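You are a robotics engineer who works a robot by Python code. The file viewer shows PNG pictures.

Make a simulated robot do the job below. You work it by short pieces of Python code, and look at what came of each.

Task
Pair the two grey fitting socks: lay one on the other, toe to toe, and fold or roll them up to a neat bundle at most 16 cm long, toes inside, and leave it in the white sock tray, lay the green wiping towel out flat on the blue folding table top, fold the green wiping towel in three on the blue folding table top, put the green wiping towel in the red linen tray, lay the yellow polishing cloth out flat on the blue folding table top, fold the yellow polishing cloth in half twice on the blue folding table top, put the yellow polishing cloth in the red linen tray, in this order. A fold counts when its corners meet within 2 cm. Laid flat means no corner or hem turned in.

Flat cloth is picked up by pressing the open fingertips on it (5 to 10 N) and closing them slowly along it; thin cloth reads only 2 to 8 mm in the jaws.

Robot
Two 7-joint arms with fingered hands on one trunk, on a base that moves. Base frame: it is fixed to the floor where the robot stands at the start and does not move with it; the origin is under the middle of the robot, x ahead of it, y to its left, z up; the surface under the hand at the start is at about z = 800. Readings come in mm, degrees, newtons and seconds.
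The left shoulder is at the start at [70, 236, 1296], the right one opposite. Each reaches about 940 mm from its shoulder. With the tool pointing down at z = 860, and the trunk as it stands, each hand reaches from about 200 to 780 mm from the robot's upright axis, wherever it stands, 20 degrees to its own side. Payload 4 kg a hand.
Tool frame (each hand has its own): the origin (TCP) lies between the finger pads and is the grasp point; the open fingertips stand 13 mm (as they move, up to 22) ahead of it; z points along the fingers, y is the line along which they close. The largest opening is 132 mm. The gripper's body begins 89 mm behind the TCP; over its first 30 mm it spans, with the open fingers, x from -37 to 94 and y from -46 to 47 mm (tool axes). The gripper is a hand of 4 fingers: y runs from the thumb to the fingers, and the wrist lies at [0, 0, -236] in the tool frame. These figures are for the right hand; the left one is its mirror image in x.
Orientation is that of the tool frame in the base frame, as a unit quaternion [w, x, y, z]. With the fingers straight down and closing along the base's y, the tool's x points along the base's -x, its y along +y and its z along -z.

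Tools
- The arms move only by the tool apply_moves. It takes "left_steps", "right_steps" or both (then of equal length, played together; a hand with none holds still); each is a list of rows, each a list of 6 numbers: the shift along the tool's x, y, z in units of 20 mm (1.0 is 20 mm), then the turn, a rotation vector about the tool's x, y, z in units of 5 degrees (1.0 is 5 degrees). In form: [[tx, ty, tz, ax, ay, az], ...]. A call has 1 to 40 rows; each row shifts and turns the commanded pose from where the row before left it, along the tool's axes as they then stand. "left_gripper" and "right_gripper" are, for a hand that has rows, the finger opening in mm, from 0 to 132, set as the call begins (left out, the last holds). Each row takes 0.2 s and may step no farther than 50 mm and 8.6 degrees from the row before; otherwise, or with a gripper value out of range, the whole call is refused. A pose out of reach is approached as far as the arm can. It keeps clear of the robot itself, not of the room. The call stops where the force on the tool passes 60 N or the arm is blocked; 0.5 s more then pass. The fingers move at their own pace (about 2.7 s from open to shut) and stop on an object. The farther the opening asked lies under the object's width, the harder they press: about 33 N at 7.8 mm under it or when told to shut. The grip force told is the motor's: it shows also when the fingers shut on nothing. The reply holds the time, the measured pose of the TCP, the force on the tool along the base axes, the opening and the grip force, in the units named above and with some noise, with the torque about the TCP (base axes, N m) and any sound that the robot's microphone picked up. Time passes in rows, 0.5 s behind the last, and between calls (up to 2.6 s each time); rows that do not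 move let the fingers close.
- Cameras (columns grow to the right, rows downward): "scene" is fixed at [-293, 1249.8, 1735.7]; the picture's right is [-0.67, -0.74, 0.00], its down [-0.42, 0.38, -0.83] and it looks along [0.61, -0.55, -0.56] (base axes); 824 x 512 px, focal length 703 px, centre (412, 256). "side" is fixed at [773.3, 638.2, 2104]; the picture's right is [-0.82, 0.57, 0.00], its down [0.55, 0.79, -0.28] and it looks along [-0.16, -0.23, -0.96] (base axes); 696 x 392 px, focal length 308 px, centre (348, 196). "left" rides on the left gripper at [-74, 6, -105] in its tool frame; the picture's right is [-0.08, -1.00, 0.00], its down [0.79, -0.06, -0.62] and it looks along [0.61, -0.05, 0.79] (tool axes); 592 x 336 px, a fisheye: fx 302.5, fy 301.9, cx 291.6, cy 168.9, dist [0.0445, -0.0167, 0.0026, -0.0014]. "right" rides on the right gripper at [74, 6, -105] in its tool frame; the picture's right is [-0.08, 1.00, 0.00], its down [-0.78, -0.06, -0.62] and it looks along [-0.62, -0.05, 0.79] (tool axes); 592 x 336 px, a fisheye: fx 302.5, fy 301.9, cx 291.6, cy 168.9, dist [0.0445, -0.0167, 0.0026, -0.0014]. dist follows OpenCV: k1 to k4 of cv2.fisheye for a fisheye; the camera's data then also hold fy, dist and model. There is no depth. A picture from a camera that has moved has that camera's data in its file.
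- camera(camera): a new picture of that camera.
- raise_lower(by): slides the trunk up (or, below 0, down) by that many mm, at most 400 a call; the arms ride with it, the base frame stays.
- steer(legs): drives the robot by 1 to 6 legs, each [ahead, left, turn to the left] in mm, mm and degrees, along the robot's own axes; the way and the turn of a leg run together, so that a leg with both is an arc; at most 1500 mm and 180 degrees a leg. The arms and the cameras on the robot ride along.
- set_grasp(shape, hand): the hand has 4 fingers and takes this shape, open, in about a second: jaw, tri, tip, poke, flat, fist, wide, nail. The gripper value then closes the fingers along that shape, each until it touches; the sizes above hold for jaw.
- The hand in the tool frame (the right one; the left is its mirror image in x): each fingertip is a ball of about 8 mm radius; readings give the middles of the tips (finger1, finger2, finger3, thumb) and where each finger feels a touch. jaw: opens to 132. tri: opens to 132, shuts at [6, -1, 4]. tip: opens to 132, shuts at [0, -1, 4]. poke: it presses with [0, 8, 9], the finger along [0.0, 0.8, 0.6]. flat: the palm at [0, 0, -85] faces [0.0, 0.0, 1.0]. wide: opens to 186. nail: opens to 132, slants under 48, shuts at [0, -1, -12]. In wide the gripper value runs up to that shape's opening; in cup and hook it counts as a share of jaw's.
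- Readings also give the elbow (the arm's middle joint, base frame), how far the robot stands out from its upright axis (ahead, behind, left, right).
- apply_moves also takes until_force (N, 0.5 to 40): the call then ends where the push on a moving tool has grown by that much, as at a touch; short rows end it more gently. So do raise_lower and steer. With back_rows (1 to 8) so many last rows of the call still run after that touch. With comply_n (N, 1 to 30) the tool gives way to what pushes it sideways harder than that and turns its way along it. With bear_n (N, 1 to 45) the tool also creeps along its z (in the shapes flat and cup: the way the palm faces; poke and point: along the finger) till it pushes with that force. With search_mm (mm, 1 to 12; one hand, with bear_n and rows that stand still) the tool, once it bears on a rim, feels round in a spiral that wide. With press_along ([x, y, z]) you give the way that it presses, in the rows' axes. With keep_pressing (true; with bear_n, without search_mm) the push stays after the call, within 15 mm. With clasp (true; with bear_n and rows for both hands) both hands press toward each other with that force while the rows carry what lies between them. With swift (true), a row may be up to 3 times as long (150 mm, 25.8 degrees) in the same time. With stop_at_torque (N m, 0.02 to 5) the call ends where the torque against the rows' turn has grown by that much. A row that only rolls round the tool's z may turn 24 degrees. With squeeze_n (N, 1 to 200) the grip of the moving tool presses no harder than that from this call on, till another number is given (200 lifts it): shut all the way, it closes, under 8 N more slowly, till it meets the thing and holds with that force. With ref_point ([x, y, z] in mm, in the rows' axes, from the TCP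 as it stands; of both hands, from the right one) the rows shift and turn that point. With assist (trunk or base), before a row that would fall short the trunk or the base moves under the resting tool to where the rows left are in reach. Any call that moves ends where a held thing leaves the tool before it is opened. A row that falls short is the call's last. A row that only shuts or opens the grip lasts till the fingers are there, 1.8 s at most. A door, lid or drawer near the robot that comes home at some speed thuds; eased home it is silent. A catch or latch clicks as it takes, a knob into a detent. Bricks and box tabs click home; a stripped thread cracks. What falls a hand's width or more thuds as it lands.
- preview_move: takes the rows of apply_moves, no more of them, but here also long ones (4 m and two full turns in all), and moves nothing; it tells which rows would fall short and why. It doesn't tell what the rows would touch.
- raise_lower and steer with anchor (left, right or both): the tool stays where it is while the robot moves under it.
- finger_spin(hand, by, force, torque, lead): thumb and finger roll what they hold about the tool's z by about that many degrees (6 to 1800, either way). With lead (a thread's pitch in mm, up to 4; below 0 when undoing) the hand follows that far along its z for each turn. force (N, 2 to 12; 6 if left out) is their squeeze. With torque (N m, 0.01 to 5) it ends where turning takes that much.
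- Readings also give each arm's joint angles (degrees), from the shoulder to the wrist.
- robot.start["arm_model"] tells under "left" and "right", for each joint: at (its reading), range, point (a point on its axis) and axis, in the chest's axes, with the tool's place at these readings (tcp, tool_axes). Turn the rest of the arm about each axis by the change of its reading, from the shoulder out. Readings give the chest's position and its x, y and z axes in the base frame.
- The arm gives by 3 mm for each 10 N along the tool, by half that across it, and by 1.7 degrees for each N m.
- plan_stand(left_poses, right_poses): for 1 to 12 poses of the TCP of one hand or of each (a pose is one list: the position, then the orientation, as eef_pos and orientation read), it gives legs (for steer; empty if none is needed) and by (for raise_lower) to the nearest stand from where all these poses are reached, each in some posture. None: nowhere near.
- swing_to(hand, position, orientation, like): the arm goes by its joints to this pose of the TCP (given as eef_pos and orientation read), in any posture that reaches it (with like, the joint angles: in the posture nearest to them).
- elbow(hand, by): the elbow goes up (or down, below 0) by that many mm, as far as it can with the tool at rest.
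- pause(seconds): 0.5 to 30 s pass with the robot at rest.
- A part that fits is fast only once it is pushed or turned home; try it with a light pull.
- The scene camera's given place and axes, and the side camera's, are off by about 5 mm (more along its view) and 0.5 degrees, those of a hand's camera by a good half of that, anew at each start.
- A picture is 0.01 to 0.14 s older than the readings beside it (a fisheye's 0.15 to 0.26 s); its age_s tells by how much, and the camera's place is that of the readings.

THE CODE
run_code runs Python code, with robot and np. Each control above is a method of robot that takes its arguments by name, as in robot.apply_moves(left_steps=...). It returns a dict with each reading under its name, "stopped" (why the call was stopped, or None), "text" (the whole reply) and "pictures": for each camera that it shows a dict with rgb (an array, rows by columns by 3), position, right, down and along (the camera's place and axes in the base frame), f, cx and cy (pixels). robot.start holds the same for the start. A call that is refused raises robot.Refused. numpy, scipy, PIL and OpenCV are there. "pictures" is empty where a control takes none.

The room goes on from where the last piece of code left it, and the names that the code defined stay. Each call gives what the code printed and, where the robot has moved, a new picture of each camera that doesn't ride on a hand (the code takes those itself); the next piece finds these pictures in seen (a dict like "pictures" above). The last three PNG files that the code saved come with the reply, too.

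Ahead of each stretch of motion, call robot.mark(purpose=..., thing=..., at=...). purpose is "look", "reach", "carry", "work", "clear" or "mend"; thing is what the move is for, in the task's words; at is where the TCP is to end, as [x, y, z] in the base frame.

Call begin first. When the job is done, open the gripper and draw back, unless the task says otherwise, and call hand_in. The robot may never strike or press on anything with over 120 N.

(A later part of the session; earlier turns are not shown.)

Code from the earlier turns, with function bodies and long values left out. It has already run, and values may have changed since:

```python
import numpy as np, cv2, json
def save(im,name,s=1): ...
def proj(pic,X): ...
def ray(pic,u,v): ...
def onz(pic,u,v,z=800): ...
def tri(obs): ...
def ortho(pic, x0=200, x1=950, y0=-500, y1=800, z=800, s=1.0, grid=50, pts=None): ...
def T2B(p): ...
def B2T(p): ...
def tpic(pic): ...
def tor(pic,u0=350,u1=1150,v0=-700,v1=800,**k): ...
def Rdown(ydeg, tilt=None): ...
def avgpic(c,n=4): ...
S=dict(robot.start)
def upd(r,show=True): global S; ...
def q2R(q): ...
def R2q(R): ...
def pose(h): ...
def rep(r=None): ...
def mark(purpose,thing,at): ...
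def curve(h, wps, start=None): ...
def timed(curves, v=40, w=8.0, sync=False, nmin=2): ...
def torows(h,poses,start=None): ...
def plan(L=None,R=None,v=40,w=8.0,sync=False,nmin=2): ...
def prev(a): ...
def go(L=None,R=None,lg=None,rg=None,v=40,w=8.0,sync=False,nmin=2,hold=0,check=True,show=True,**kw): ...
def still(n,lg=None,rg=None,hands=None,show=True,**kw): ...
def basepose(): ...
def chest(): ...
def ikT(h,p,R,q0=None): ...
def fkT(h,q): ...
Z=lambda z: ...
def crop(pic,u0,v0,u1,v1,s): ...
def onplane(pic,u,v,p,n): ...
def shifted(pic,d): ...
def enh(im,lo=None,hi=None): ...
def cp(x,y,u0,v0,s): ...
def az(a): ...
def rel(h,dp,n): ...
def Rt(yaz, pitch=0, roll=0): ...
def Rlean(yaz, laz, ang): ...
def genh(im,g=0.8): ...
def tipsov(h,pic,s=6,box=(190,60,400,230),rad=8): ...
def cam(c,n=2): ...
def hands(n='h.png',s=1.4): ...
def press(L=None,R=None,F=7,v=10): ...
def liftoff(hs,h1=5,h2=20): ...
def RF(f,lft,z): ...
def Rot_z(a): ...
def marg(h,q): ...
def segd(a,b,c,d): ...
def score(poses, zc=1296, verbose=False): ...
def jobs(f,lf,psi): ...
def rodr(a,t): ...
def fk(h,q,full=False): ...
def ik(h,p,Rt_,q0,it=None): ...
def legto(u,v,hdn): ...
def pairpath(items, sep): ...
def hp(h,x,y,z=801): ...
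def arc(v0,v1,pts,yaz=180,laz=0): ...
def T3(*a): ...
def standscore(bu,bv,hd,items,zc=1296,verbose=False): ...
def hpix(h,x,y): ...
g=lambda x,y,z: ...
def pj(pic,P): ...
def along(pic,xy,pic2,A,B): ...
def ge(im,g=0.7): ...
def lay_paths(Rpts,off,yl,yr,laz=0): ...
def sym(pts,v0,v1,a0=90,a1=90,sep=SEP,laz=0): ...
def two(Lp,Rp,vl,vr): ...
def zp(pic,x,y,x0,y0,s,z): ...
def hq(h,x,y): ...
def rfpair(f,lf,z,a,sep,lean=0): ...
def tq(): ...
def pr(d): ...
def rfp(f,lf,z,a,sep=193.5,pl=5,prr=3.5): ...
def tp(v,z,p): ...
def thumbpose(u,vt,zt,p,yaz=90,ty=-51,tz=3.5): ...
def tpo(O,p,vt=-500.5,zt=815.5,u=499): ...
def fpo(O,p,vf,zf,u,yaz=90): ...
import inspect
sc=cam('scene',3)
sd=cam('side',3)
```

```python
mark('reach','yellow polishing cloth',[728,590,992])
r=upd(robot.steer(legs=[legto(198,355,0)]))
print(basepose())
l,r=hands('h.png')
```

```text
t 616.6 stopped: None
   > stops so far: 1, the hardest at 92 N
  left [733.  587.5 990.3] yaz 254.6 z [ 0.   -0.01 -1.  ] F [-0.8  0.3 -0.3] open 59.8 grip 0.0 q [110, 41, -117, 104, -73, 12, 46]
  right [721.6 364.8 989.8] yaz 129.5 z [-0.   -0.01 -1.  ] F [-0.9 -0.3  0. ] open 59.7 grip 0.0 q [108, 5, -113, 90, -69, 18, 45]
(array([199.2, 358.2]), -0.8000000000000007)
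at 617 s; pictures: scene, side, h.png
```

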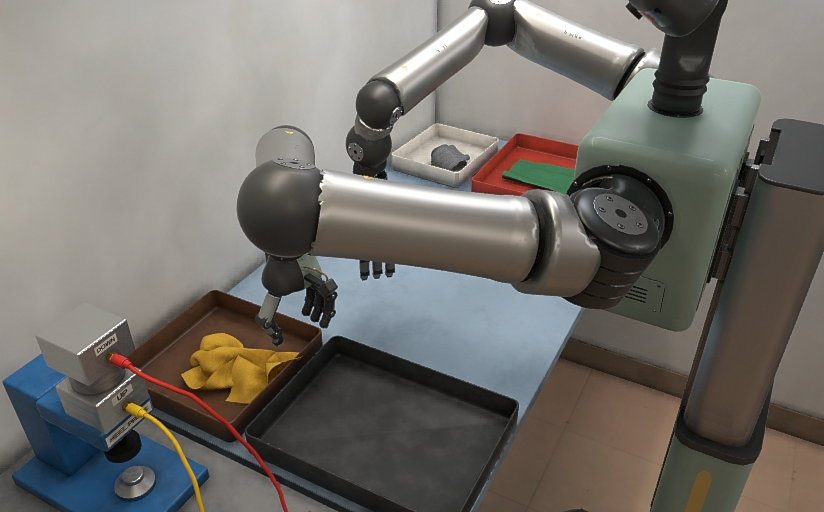

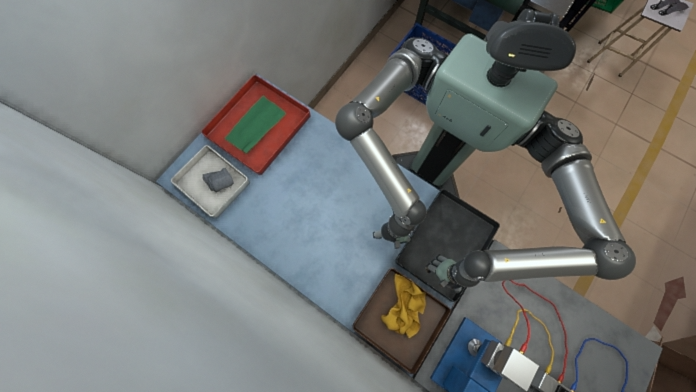

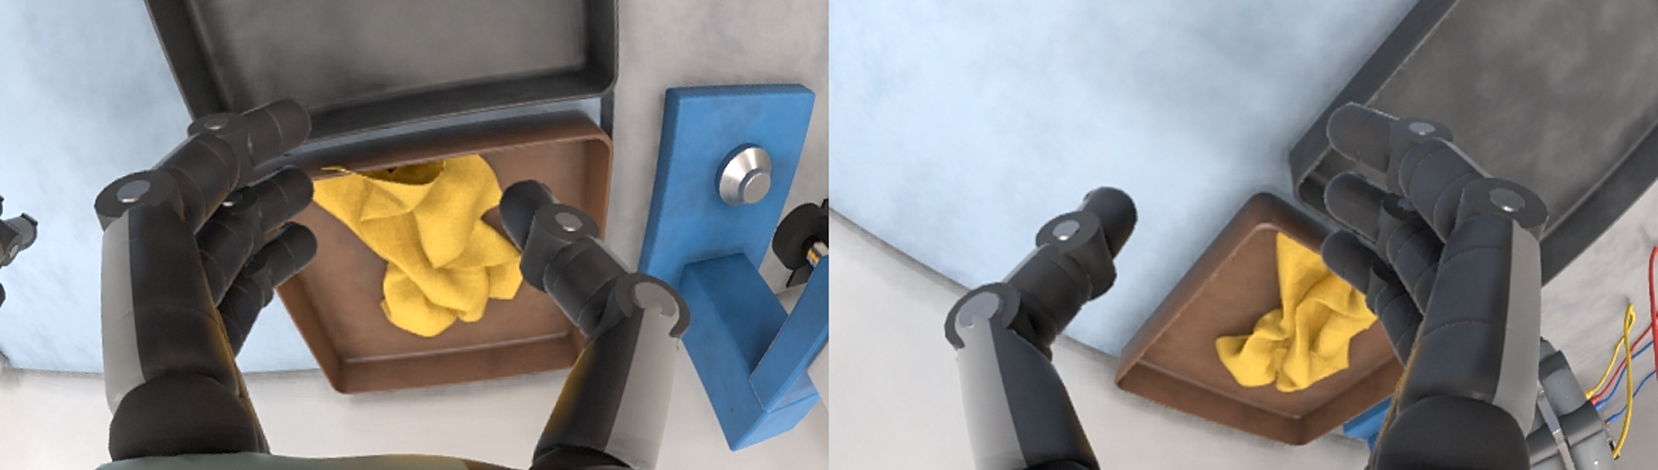

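```python
l=cam('left',6);r=cam('right',6);sc=cam('scene',6);sd=cam('side',6)
Y0=dict(l=l,r=r,sc=sc,sd=sd)
def yenh(im):
    # local-contrast view of the yellow cloth
    g=im.astype(np.float32)
    lum=g[...,0]*0.3+g[...,1]*0.7
    bl=cv2.GaussianBlur(lum,(0,0),25)
    o=g*np.clip((lum+1.3*(lum-bl))/(lum+1e-3),0.2,1.8)[...,None]*0.85
    return np.clip(o,0,255).astype(np.uint8)
save(yenh(crop(l,200,95,400,255,6)),'a.png',1)
save(yenh(crop(r,255,145,415,295,6)),'b.png',1)
save(yenh(crop(sc,165,315,325,425,8)*1),'c.png',1)
```

```text
at 617 s; pictures: a.png, b.png, c.png
```

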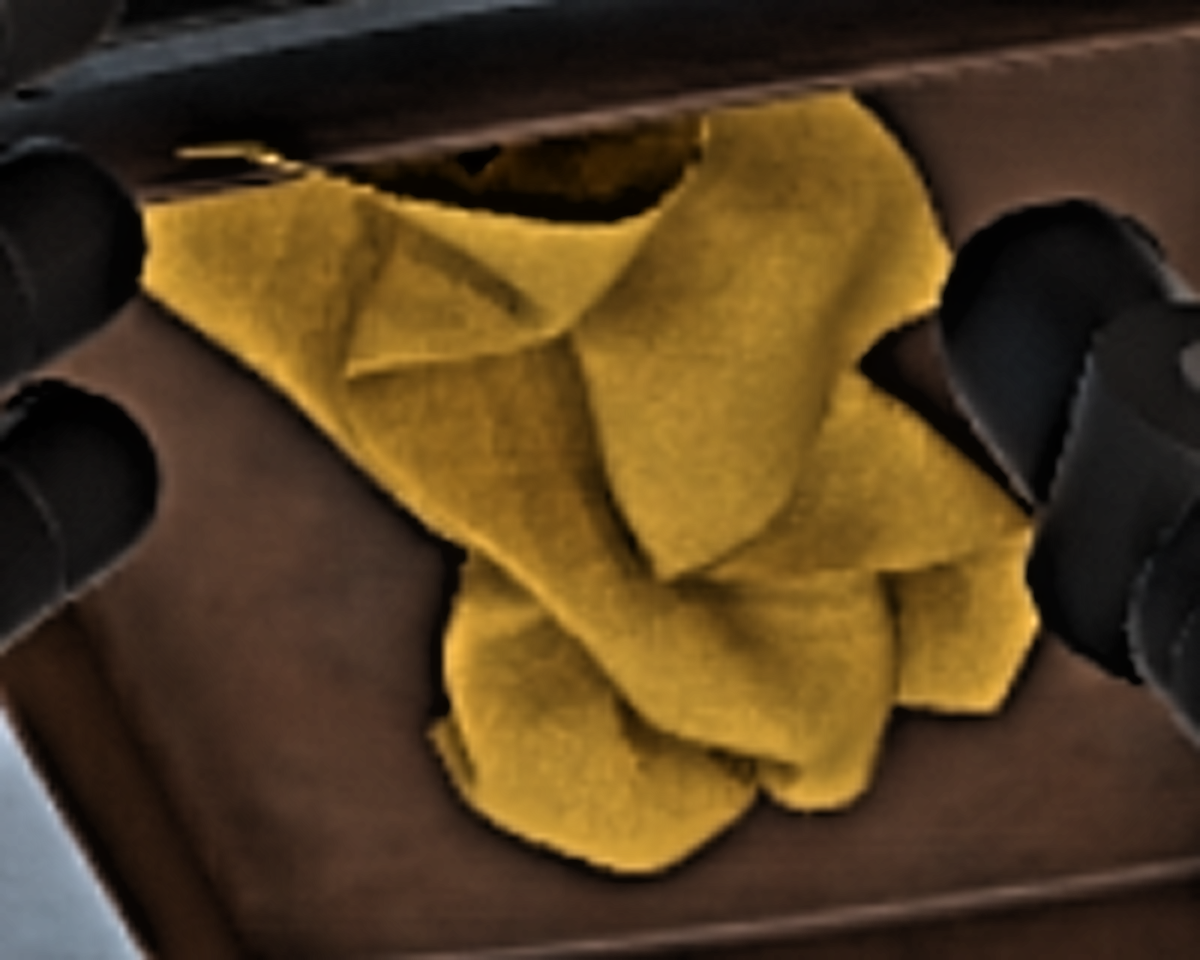

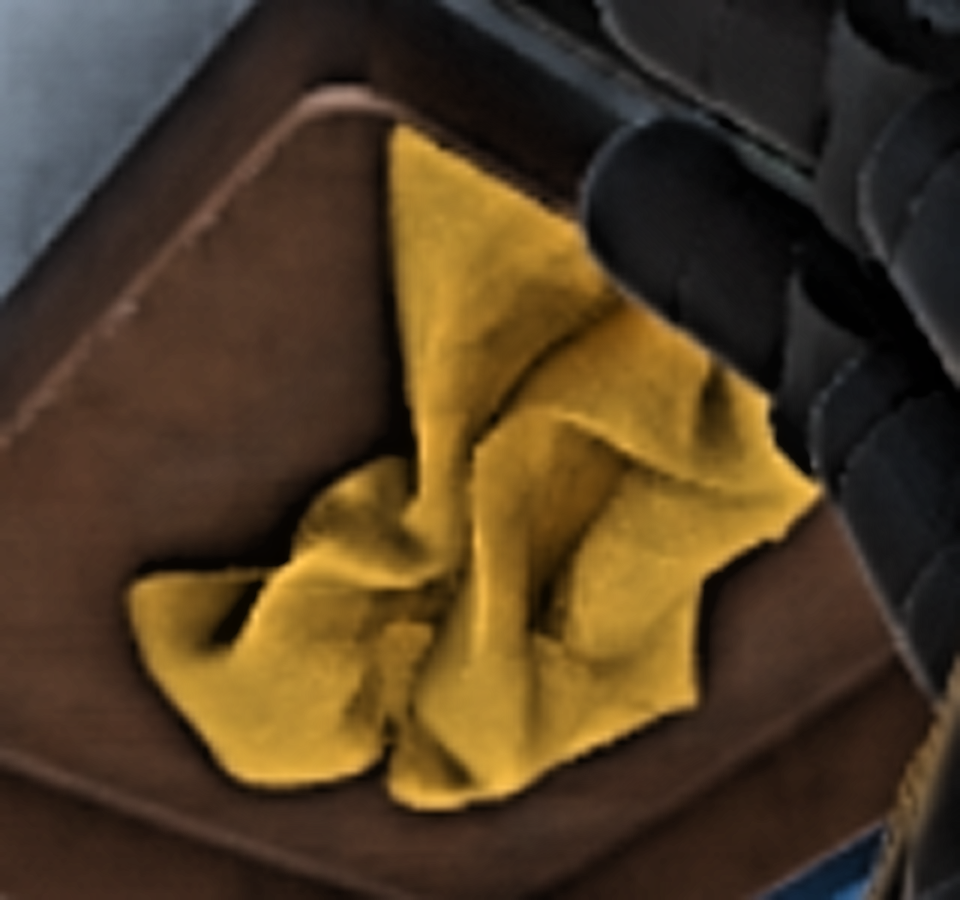

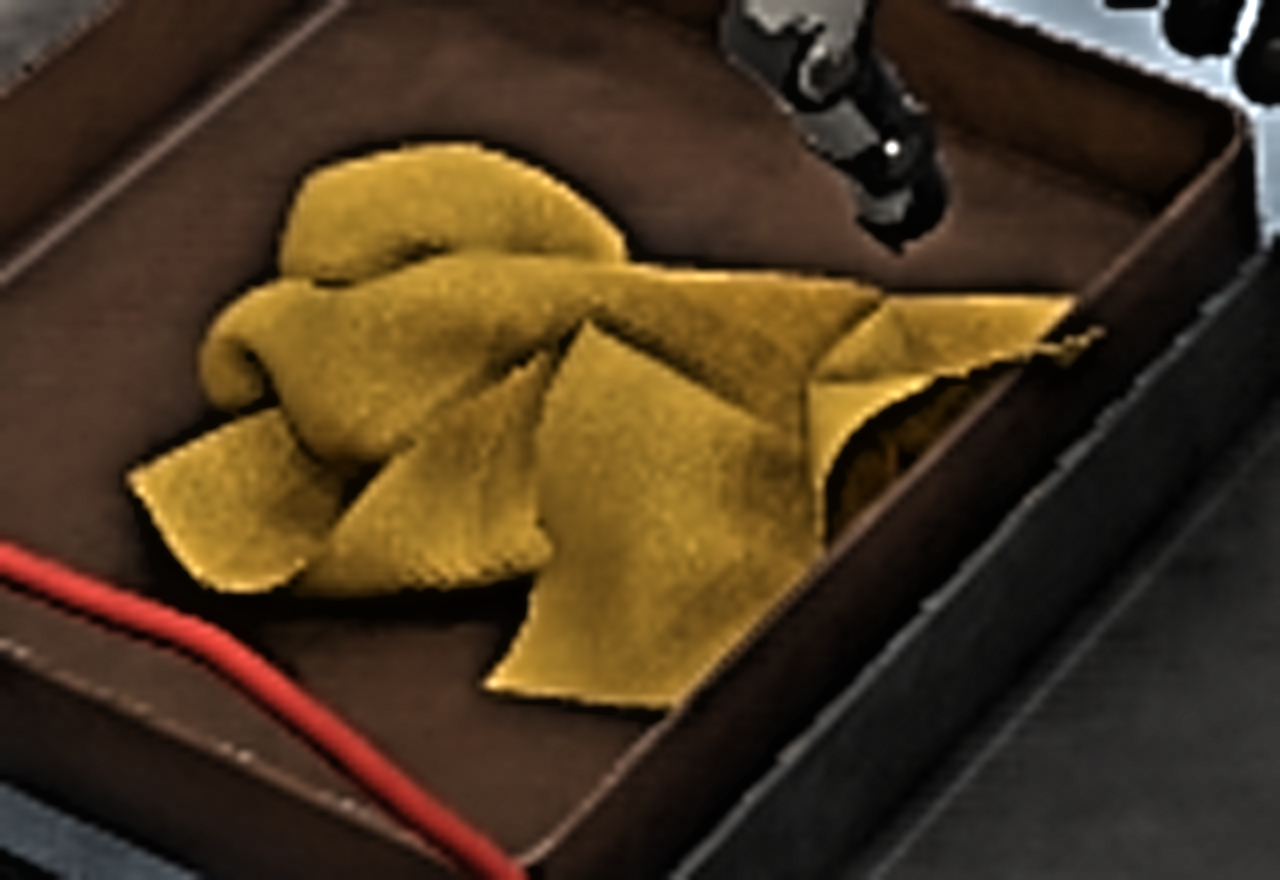

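```python
def ray(pic,px,py):
    tp=tpic(pic);a=onz(tp,px,py,700.);b=onz(tp,px,py,900.);d=(a-b)/np.linalg.norm(a-b);return b,d
def rr(r1,r2):
    (a,d),(b,e)=r1,r2
    M=np.array([[d@d,-d@e],[d@e,-e@e]]);t=np.linalg.solve(M,[(b-a)@d,(b-a)@e])
    p,q=a+t[0]*d,b+t[1]*e;return (p+q)/2,np.linalg.norm(p-q)
def dens(P,n=30):
    P=np.array(P,float);return np.vstack([np.linspace(P[i],P[i+1],n,endpoint=False) for i in range(len(P)-1)]+[P[-1:]])
Ll=[(178,153),(255,150),(300,168),(350,180),(450,212),(550,225),(660,208),(700,160),(707,118)]
Ls=[(1103,330),(1075,345),(1040,348),(940,378),(890,402),(860,425),(830,480),(822,550)]
Ds=[ray(sc,*cp(x,y,165,315,8)) for x,y in dens(Ls)]
for x,y in Ll:
    r1=ray(l,*cp(x,y,200,95,6));o=[rr(r1,q) for q in Ds];k=int(np.argmin([e[1] for e in o]));print((x,y),o[k][0].round(1),round(o[k][1],1),k)
print('tip',rr(ray(l,*cp(178,153,200,95,6)),ray(sc,*cp(1103,330,165,315,8))))
print('ridge',rr(ray(l,*cp(665,578,200,95,6)),ray(sc,*cp(588,322,165,315,8))))
print('A',rr(ray(l,*cp(995,712,200,95,6)),ray(sc,*cp(130,478,165,315,8))),rr(ray(r,*cp(695,705,255,145,6)),ray(sc,*cp(130,478,165,315,8))))
print('B',rr(ray(r,*cp(822,492,255,145,6)),ray(sc,*cp(487,685,165,315,8))))
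for x,y in [(850,95),(900,150),(950,260),(930,315),(860,365),(145,210),(145,280)]: print((x,y),zp(l,x,y,200,95,6,806))
print('C',zp(r,397,125,255,145,6,806),zp(r,397,125,255,145,6,820))
save(yenh(tor(l,760,1020,440,700,s=4,z=815)),'a.png',1)
save(yenh(crop(sd,370,260,440,350,12)),'b.png',1)
```

```text
Traceback (most recent call last):
  File "code2", line 25, in onz
    d=ray(pic,u,v);p=pic['position'];return p+d*(z-p[2])/d[2]
  File "code239", line 2, in ray
    tp=tpic(pic);a=onz(tp,px,py,700.);b=onz(tp,px,py,900.);d=(a-b)/np.linalg.norm(a-b);return b,d
                   ~~~^^^^^^^^^^^^^^^
  File "code2", line 25, in onz
    d=ray(pic,u,v);p=pic['position'];return p+d*(z-p[2])/d[2]
  File "code239", line 2, in ray
    tp=tpic(pic);a=onz(tp,px,py,700.);b=onz(tp,px,py,900.);d=(a-b)/np.linalg.norm(a-b);return b,d
RecursionError: maximum recursion depth exceeded
at 617 s; pictures: none, as the robot has not moved
```

```python
import linecache
src=''.join(linecache.getlines('code2'))
exec(src[src.index('def ray('):src.index('def onz(')])
def tray_(pic,px,py):
    tp=tpic(pic);return np.array(tp['position'],float),ray(tp,px,py)
def rr2(r1,r2):
    (a,d),(b,e)=r1,r2
    M=np.array([[d@d,-d@e],[d@e,-e@e]]);t=np.linalg.solve(M,[(b-a)@d,(b-a)@e])
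    p,q=a+t[0]*d,b+t[1]*e;return ((p+q)/2).round(1),round(float(np.linalg.norm(p-q)),1)
Ds=[tray_(sc,*cp(x,y,165,315,8)) for x,y in dens(Ls)]
for x,y in Ll:
    r1=tray_(l,*cp(x,y,200,95,6));o=[rr2(r1,q) for q in Ds];k=int(np.argmin([e[1] for e in o]));print((x,y),o[k],k)
print('tip',rr2(tray_(l,*cp(178,153,200,95,6)),tray_(sc,*cp(1103,330,165,315,8))))
print('ridge',rr2(tray_(l,*cp(665,578,200,95,6)),tray_(sc,*cp(588,322,165,315,8))))
print('A',rr2(tray_(l,*cp(995,712,200,95,6)),tray_(sc,*cp(130,478,165,315,8))),rr2(tray_(r,*cp(695,705,255,145,6)),tray_(sc,*cp(130,478,165,315,8))))
print('B',rr2(tray_(r,*cp(822,492,255,145,6)),tray_(sc,*cp(487,685,165,315,8))))
for x,y in [(850,95),(900,150),(950,260),(930,315),(860,365),(145,210),(145,280)]: print((x,y),zp(l,x,y,200,95,6,806))
print('C',zp(r,397,125,255,145,6,806),zp(r,397,125,255,145,6,820))
save(yenh(tor(l,760,1020,440,700,s=4,z=815)),'a.png',1)
save(yenh(crop(sd,370,260,440,350,12)),'b.png',1)
```

```text
(178, 153) (array([791.3, 516.8, 840.8]), 0.0) 10
(255, 150) (array([787.8, 532.7, 851.7]), 0.1) 41
(300, 168) (array([790.6, 539.6, 855. ]), 0.2) 62
(350, 180) (array([793. , 547.2, 857.3]), 0.0) 71
(450, 212) (array([799.8, 561.5, 860.2]), 0.1) 90
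(550, 225) (array([804.1, 576.2, 861.7]), 0.0) 126
(660, 208) (array([796.2, 593.6, 874.5]), 0.8) 150
(700, 160) (array([803.5, 600. , 850.5]), 0.0) 193
(707, 118) (array([765.6, 602.8, 907.5]), 0.0) 96
tip (array([788.4, 518. , 844.9]), 1.7)
ridge (array([884.3, 581.8, 856.8]), 1.0)
A (array([972.1, 645.5, 821.8]), 1.8) (array([937.7, 661.9, 832.7]), 38.3)
B (array([862.4, 646.9, 803.3]), 14.4)
(850, 95) [820.1 627.9 806. ]
(900, 150) [833.  635.9 806. ]
(950, 260) [858.9 643.6 806. ]
(930, 315) [871.  638.8 806. ]
(860, 365) [880.6 624.  806. ]
(145, 210) [819.2 494.9 806. ]
(145, 280) [834.3 489.9 806. ]
C [823.4 478.9 806. ] [815.6 471.5 820. ]
at 617 s; pictures: a.png, b.png
```

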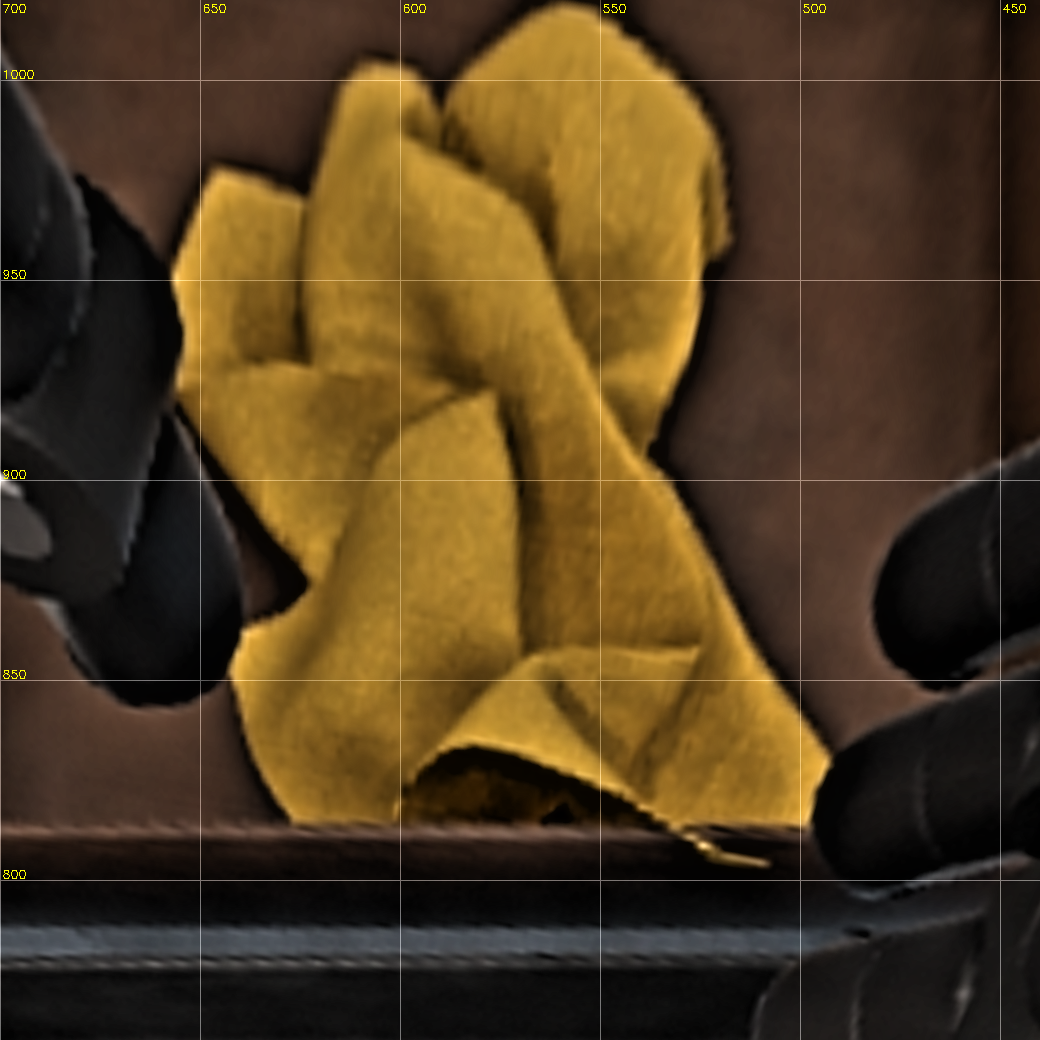

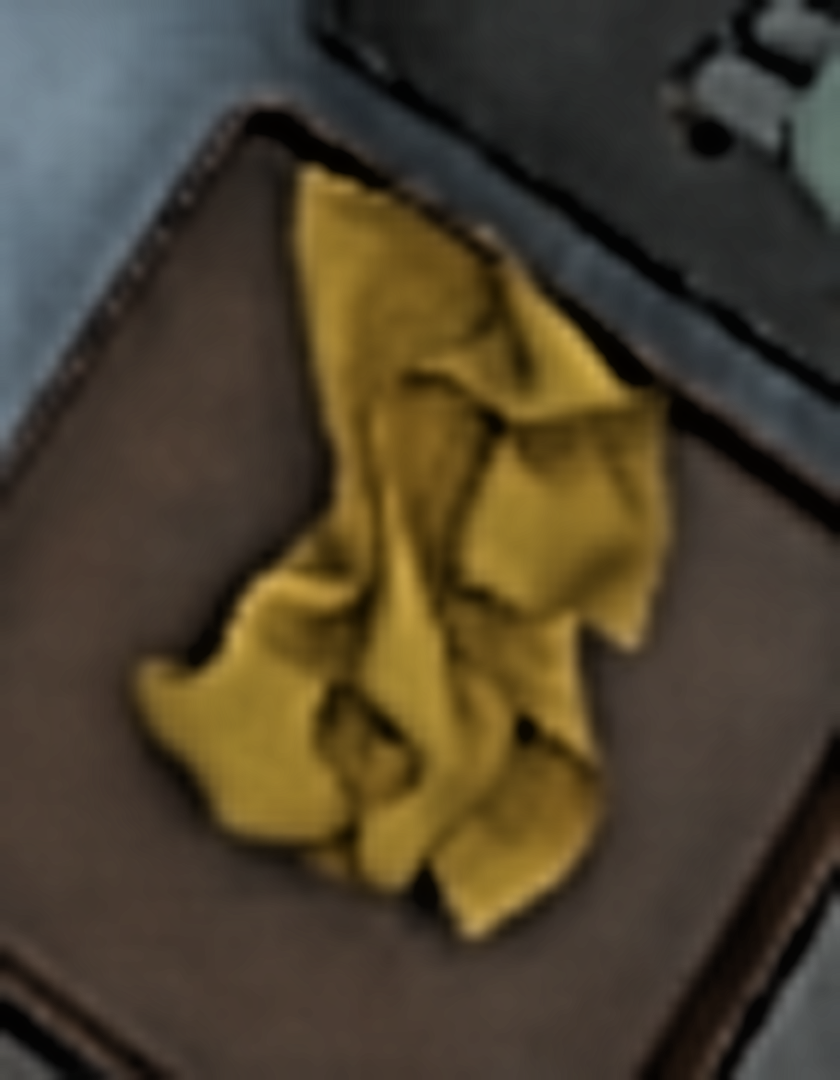

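```python
def simcam(h,p,R):
    pic=dict(l if h=='left' else r)
    if h=='left': o=[-74,6,-105];a=[-0.08,-1.00,0.00];b=[0.79,-0.06,-0.62];c=[0.61,-0.05,0.79]
    else: o=[74,6,-105];a=[-0.08,1.00,0.00];b=[-0.78,-0.06,-0.62];c=[-0.62,-0.05,0.79]
    pic['position']=np.array(p,float)+R@np.array(o,float);pic['right']=R@np.array(a);pic['down']=R@np.array(b);pic['along']=R@np.array(c)
    return pic
PT={'tip':(789,518,845),'C':(812,475,810),'P2':(845,530,835),'arch':(810,570,820),'B':(868,647,806),'turn':(800,612,806)}
for h,p,y in [('left',(790,610,935),255),('left',(800,615,930),245),('left',(790,625,930),235),('right',(770,450,930),130),('right',(775,460,920),135),('right',(770,470,920),115),('right',(775,450,920),150)]:
    c=simcam(h,p,Rdown(y));print(h,p,y,c['position'].round(),{k:proj(c,np.array(v,float)).round().astype(int).tolist() for k,v in PT.items()})
for y in [245,208]:
    print('B',y,prev(plan(L=[((850,618,819),Rdown(y))])))
for y in [35,125,215]:
    for ln in [0,15,25]:
        print('C',y,ln,prev(plan(R=[((770,450,930),Rdown(y)),((840,503,822),Rlean(y,35,ln))])))
```

```text
left (790, 610, 935) 255 [ 717.  623. 1040.] {'tip': [168, 102], 'C': [150, 118], 'P2': [210, 153], 'arch': [247, 99], 'B': [347, 135], 'turn': [296, 71]}
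left (800, 615, 930) 245 [ 730.  641. 1035.] {'tip': [163, 115], 'C': [153, 133], 'P2': [215, 159], 'arch': [242, 99], 'B': [354, 121], 'turn': [288, 63]}
left (790, 625, 930) 235 [ 726.  663. 1035.] {'tip': [174, 148], 'C': [170, 164], 'P2': [230, 181], 'arch': [246, 122], 'B': [358, 125], 'turn': [284, 80]}
right (770, 450, 930) 130 [ 709.  407. 1035.] {'tip': [349, 147], 'C': [287, 118], 'P2': [316, 189], 'arch': [371, 174], 'B': [379, 226], 'turn': [403, 178]}
right (775, 460, 920) 135 [ 718.  412. 1025.] {'tip': [340, 147], 'C': [276, 112], 'P2': [301, 189], 'arch': [359, 177], 'B': [363, 232], 'turn': [391, 183]}
right (770, 470, 920) 115 [ 700.  444. 1025.] {'tip': [346, 131], 'C': [279, 116], 'P2': [327, 183], 'arch': [384, 155], 'B': [412, 208], 'turn': [423, 151]}
right (775, 450, 920) 150 [ 733.  389. 1025.] {'tip': [327, 164], 'C': [271, 116], 'P2': [277, 195], 'arch': [333, 194], 'B': [321, 245], 'turn': [360, 205]}
B 245 True
B 208 True
right hand would fall short: row 15, 16, 17 (row 15: joint 2 at its end (1 is at the shoulder); short by 37.0 mm and 0.0 degrees; no clear posture reaches the last pose from here; it does with the base 71.0 mm ahead and 71.0 to the left; it does with the tool turned by [25.0, -17.0, 0.0] degrees about the base axes; with assist the robot looks for a place from which the rows are in reach)
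right fingertips at the last pose, as now bent (base frame): [[619.0, 804.0, 818.0], [638.0, 791.0, 818.0], [657.0, 778.0, 818.0], [593.0, 727.0, 819.0]]
C 35 0 False
C 35 15 True
C 35 25 True
right hand would fall short: row 5, 6, 7, 8 (row 5: joint 2 at its end (1 is at the shoulder); short by 5.0 mm and 0.0 degrees; no clear posture reaches the last pose from here; it does with the base 71.0 mm ahead and 71.0 to the left; it does with the tool turned by [25.0, -17.0, 0.0] degrees about the base axes; with assist the robot looks for a place from which the rows are in reach)
right fingertips at the last pose, as now bent (base frame): [[572.0, 763.0, 818.0], [585.0, 782.0, 818.0], [598.0, 801.0, 818.0], [649.0, 737.0, 819.0]]
C 125 0 False
C 125 15 True
C 125 25 True
right hand would fall short: row 14, 15, 16 (row 14: joint 2 at its end (1 is at the shoulder); short by 37.0 mm and 0.0 degrees; no clear posture reaches the last pose from here; it does with the base 71.0 mm ahead and 71.0 to the left; it does with the tool turned by [25.0, -17.0, 0.0] degrees about the base axes; with assist the robot looks for a place from which the rows are in reach)
right fingertips at the last pose, as now bent (base frame): [[613.0, 716.0, 818.0], [594.0, 729.0, 818.0], [576.0, 742.0, 818.0], [639.0, 793.0, 819.0]]
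C 215 0 False
C 215 15 True
C 215 25 True
at 617 s; pictures: scene, side
```

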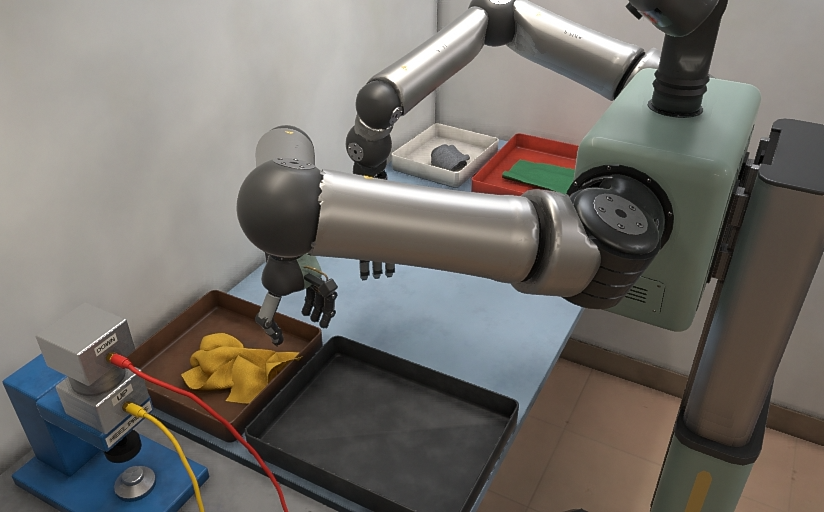

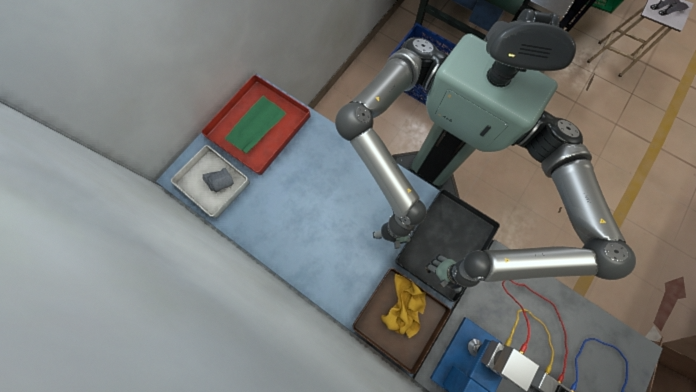

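```python
mark('reach','yellow polishing cloth',[850,618,819])
go(L=[((803,615,925),Rdown(245))],R=[((765,452,928),Rdown(130))],v=30)
l=cam('left',6);r=cam('right',6);sc=cam('scene',4)
Y1=dict(l=l,r=r,sc=sc)
save(yenh(crop(l,190,30,420,260,4.5)),'a.png',1)
save(yenh(crop(r,220,80,420,300,4.5)),'b.png',1)
```

```text
t 618.1 stopped: None
   > left joints allow a turn about the tool's z of: [200.0, -150.0]
   > right joints allow a turn about the tool's z of: [150.0, -120.0]
   > stops so far: 1, the hardest at 92 N
  left [804.5 616.  924.2] yaz 245.1 z [ 0. -0. -1.] F [-0.4  0.5  1.3] open 59.8 grip 0.1 q [102, 34, -121, 83, -67, 13, 24]
  right [764.  453.  929.6] yaz 130.0 z [-0.  0. -1.] F [ 0.1  1.  -0.6] open 59.7 grip 0.0 q [100, -13, -119, 61, -66, 22, 37]
at 618 s; pictures: scene, side, a.png, b.png
```

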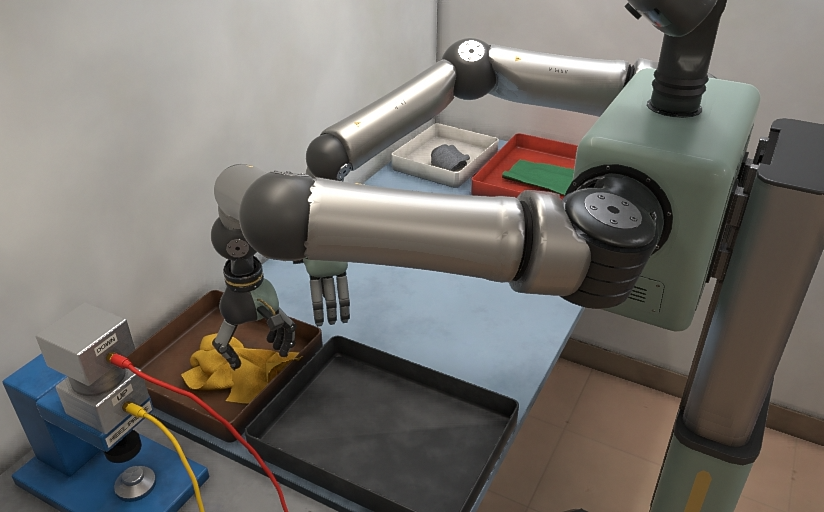

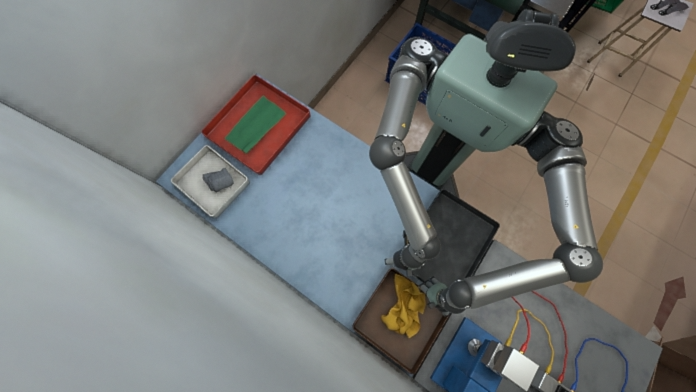

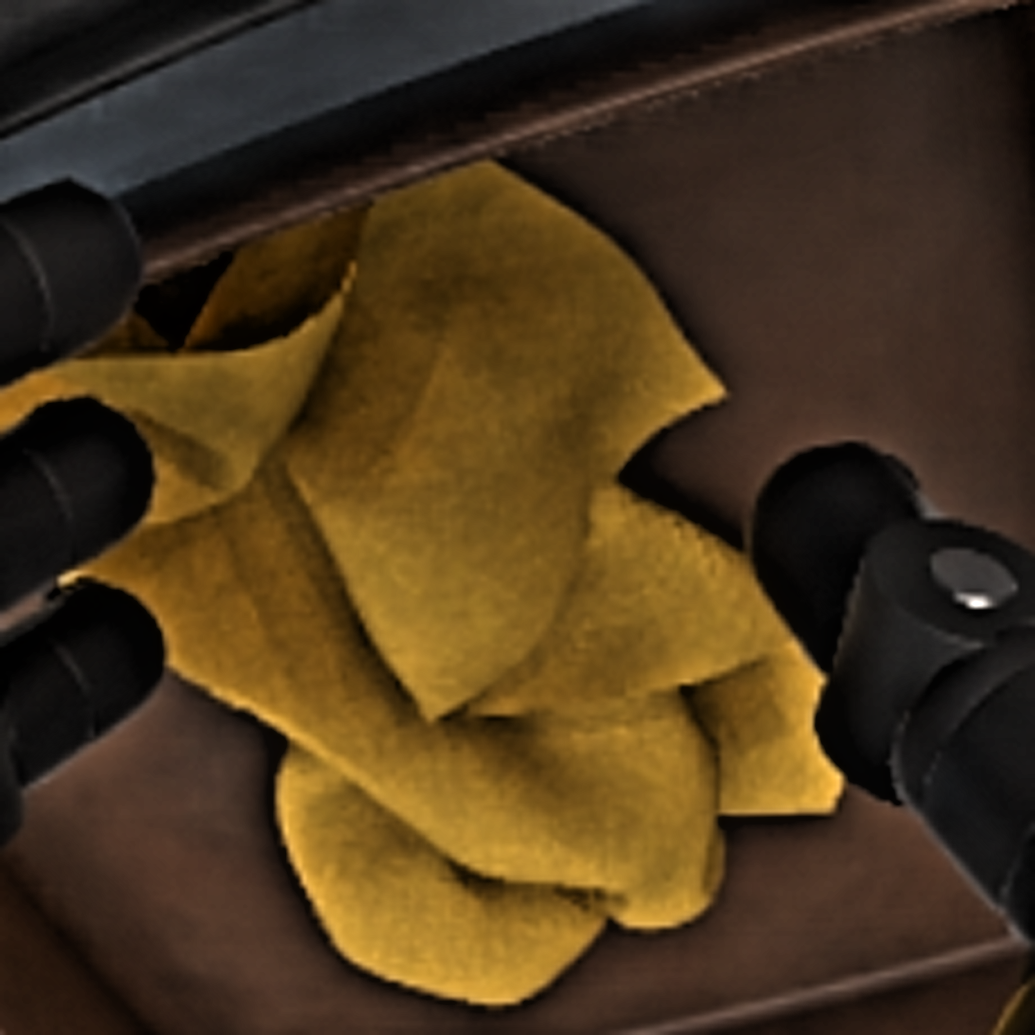

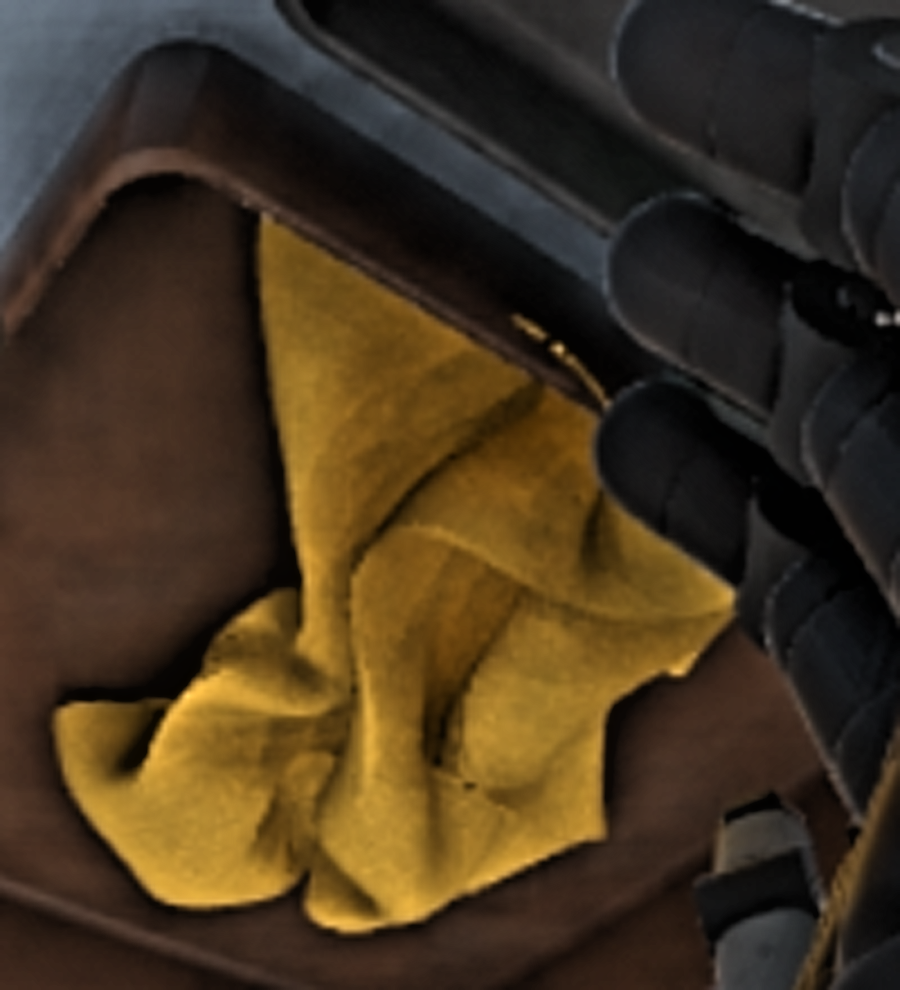

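```python
def ymask(im):
    x=im.astype(np.float32);return ((x[...,0]>60)&(x[...,2]<0.55*x[...,0])&(x[...,1]>0.6*x[...,0])).astype(np.float32)
def sweep(ref,others,x0,y0,x1,y1,zs,win=5,up=2):
    tr=tpic(ref);xs=np.arange(x0,x1,1/up);ys=np.arange(y0,y1,1/up)
    D=np.array([[ray(tr,x,y) for x in xs[::4]] for y in ys[::4]],np.float32)
    gx,gy=np.meshgrid(np.arange(len(xs))/4,np.arange(len(ys))/4)
    D=cv2.remap(D,gx.astype(np.float32),gy.astype(np.float32),cv2.INTER_LINEAR,borderMode=cv2.BORDER_REPLICATE)
    XX,YY=np.meshgrid(xs,ys)
    g=lambda p:np.log(p['rgb'].astype(np.float32)[...,:2].sum(-1)+10)
    I=cv2.remap(g(ref),XX.astype(np.float32),YY.astype(np.float32),cv2.INTER_CUBIC)
    M=cv2.remap(ymask(ref['rgb']),XX.astype(np.float32),YY.astype(np.float32),cv2.INTER_LINEAR)
    bl=lambda a:cv2.GaussianBlur(a,(0,0),win)
    I=I-cv2.GaussianBlur(I,(0,0),6);sc_=[]
    for z in zs:
        X=tr['position']+D*((z-tr['position'][2])/D[...,2])[...,None];s=0
        for o in others:
            uv=proj(tpic(o),X).astype(np.float32);J=cv2.remap(g(o),uv[...,0],uv[...,1],cv2.INTER_CUBIC);J=J-cv2.GaussianBlur(J,(0,0),6)
            s=s+bl(I*J)/np.sqrt(bl(I*I)*bl(J*J)+1e-9)
        sc_.append(s/len(others))
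    sc_=np.array(sc_);k=sc_.argmax(0);Zm=np.array(zs)[k]
    X=tr['position']+D*((Zm-tr['position'][2])/D[...,2])[...,None]
    return X,sc_.max(0),M
X,q,M=sweep(Y1['l'],[Y0['l']],190,30,420,260,np.arange(798,875,1.5))
cm=cv2.applyColorMap(np.clip((X[...,2]-800)/70*255,0,255).astype(np.uint8),cv2.COLORMAP_JET)[...,::-1].copy()
cm[(M<.5)|(q<0.45)]=0
save(cm,'a.png',2.25)
for nm,a,b in [('B',(725,395),None),('hemturn',(490,160),None),('hem',(610,235),None),('in',(620,475),None),('mid',(520,330),None),('mid2',(560,420),None),('mid3',(440,300),None),('mid4',(480,500),None),('mid5',(640,380),None),('floor',(290,270),None),('low',(650,560),None)]:
    i,j=int(a[1]/2.25),int(a[0]/2.25);print(nm,X[i,j].round(1),q[i,j].round(2))
print('B',rr2(tray_(Y1['l'],*cp(726,395,190,30,4.5)),tray_(Y0['sc'],*cp(487,685,165,315,8))))
print('turn',rr2(tray_(Y1['l'],*cp(490,160,190,30,4.5)),tray_(Y0['sd'],*cp(665,395,370,260,12))))
print('ridge',rr2(tray_(Y1['l'],*cp(435,720,190,30,4.5)),tray_(Y0['l'],*cp(665,580,200,95,6))))
print('arch r',rr2(tray_(Y1['l'],*cp(350,270,190,30,4.5)),tray_(Y1['r'],*cp(735,600,220,80,4.5))))
print('sliver',rr2(tray_(Y0['l'],*cp(178,153,200,95,6)),tray_(Y1['r'],*cp(518,318,220,80,4.5))))
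```

```text
B [842.6 646.2 847.5] 0.42
hemturn [799.1 623.4 835.5] 0.24
hem [832.1 635.7 798. ] 0.86
in [868.2 624.2 820.5] 0.82
mid [844.8 614.  798. ] 0.24
mid2 [847.4 618.6 831. ] 0.58
mid3 [818.  608.4 835.5] 0.69
mid4 [878.4 593.8 798. ] 0.01
mid5 [855.2 632.9 811.5] 0.52
floor [814.6 580.9 808.5] 0.54
low [881.6 625.  829.5] 0.69
B (array([867.1, 647.3, 807.3]), 2.2)
turn (array([800.8, 616.4, 817.3]), 13.1)
ridge (array([886.4, 581.7, 852.8]), 2.0)
arch r (array([812.4, 597.4, 844.6]), 14.5)
sliver (array([793.3, 516.6, 840.6]), 3.4)
at 618 s; pictures: a.png
```

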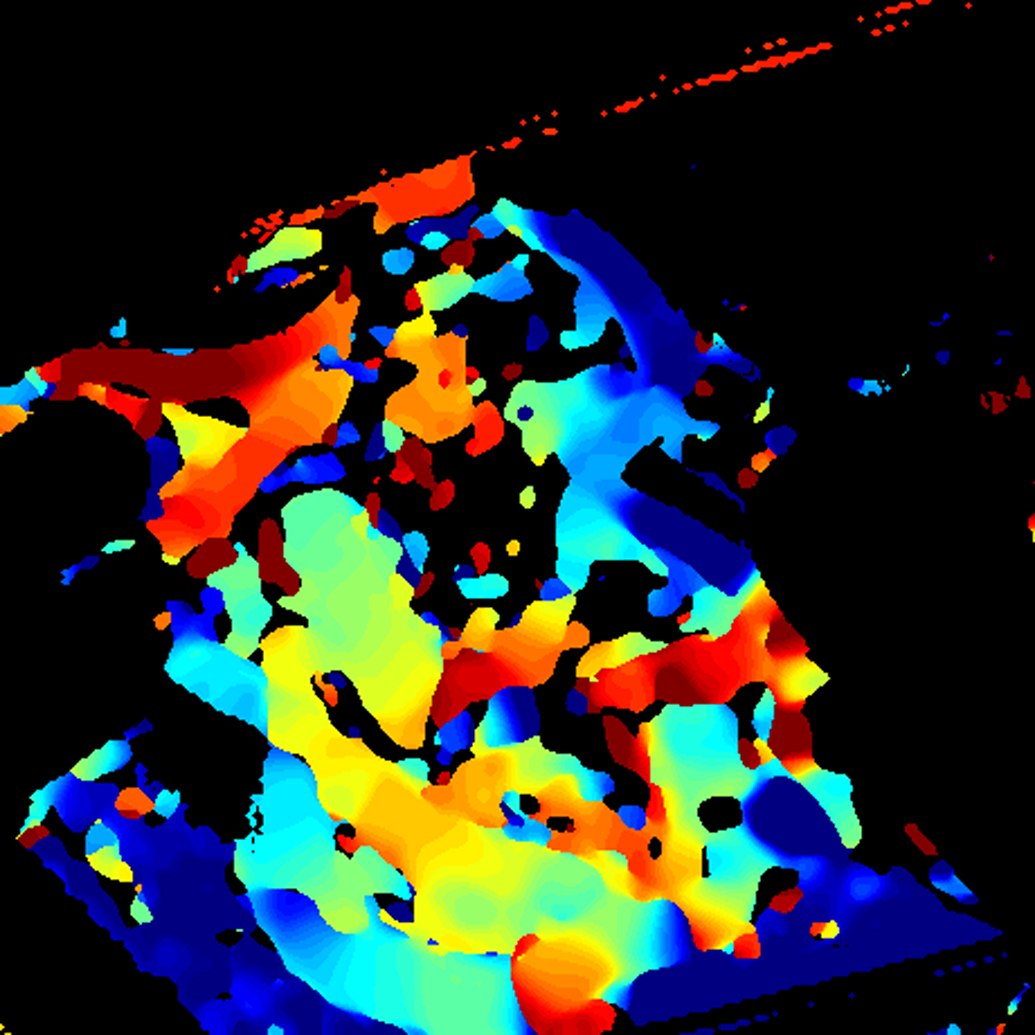

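```python
l1=Y1['l']
for x,y in [(726,395),(665,425),(620,475),(670,315),(610,235),(490,160)]: print((x,y),zp(l1,x,y,190,30,4.5,806))
print('rim',[zp(l1,x,y,190,30,4.5,853) for x,y in [(300,232),(600,122),(900,25)]],[zp(Y0['l'],x,y,200,95,6,853) for x,y in [(450,148),(800,92)]])
go(L=[((838,610,885),Rdown(247)),((850.5,608,858),Rdown(247)),((850.5,608,836),Rdown(247))],lg=30,v=16,until_force=6)
l=cam('left',3);r=cam('right',2);sc=cam('scene',3)
save(yenh(crop(l,190,50,420,260,4.5)),'a.png',1)
save(yenh(crop(sc,165,315,325,425,7)),'c.png',1)
print([k for k in S.keys()])
```

```text
(726, 395) [866.7 647.  806. ]
(665, 425) [869.1 634.3 806. ]
(620, 475) [877.  622.9 806. ]
(670, 315) [847.1 641.4 806. ]
(610, 235) [828.5 635.7 806. ]
(490, 160) [808.4 620.6 806. ]
rim [array([793.8, 597. , 853. ]), array([793. , 640.8, 853. ]), array([792. , 683.2, 853. ])] [array([792.8, 562.7, 853. ]), array([793. , 616.7, 853. ])]
t 622.7 stopped: None
   > left joints allow a turn about the tool's z of: [200.0, -170.0]
   > stops so far: 1, the hardest at 92 N
  left [847.9 606.  834.3] yaz 247.1 z [-0.01  0.   -1.  ] F [ 0.4 -0.4  0.3] open 30.1 grip 0.2 q [91, 23, -125, 61, -59, 16, 20]
  right [764.  453.1 929.4] yaz 130.0 z [-0.    0.01 -1.  ] F [-0.4 -0.1  0.1] open 59.7 grip 0.1 q [99, -13, -119, 61, -66, 22, 37]
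['stopped', 'text', 'time', 'left_eef_pos', 'left_orientation', 'left_contact_force', 'left_ft_torque', 'left_opening', 'left_finger_force', 'left_shape', 'left_fingertips', 'left_joint angles', 'left_elbow', 'right_eef_pos', 'right_orientation', 'right_contact_force', 'right_ft_torque', 'right_opening', 'right_finger_force', 'right_shape', 'right_fingertips', 'right_joint angles', 'right_elbow', 'trunk travel left (down, up)', 'robot x, y, heading', 'stands out', 'chest position', 'chest axes', 'pictures', 'arm_model', "right joints allow a turn about the tool's z of", "left joints allow a turn about the tool's z of", 'left_mean force', 'right_mean force', 'right_touch', 'left_touch', 'stops so far', 'stopped in row 1 (left hand)']
at 623 s; pictures: scene, side, a.png, c.png
```

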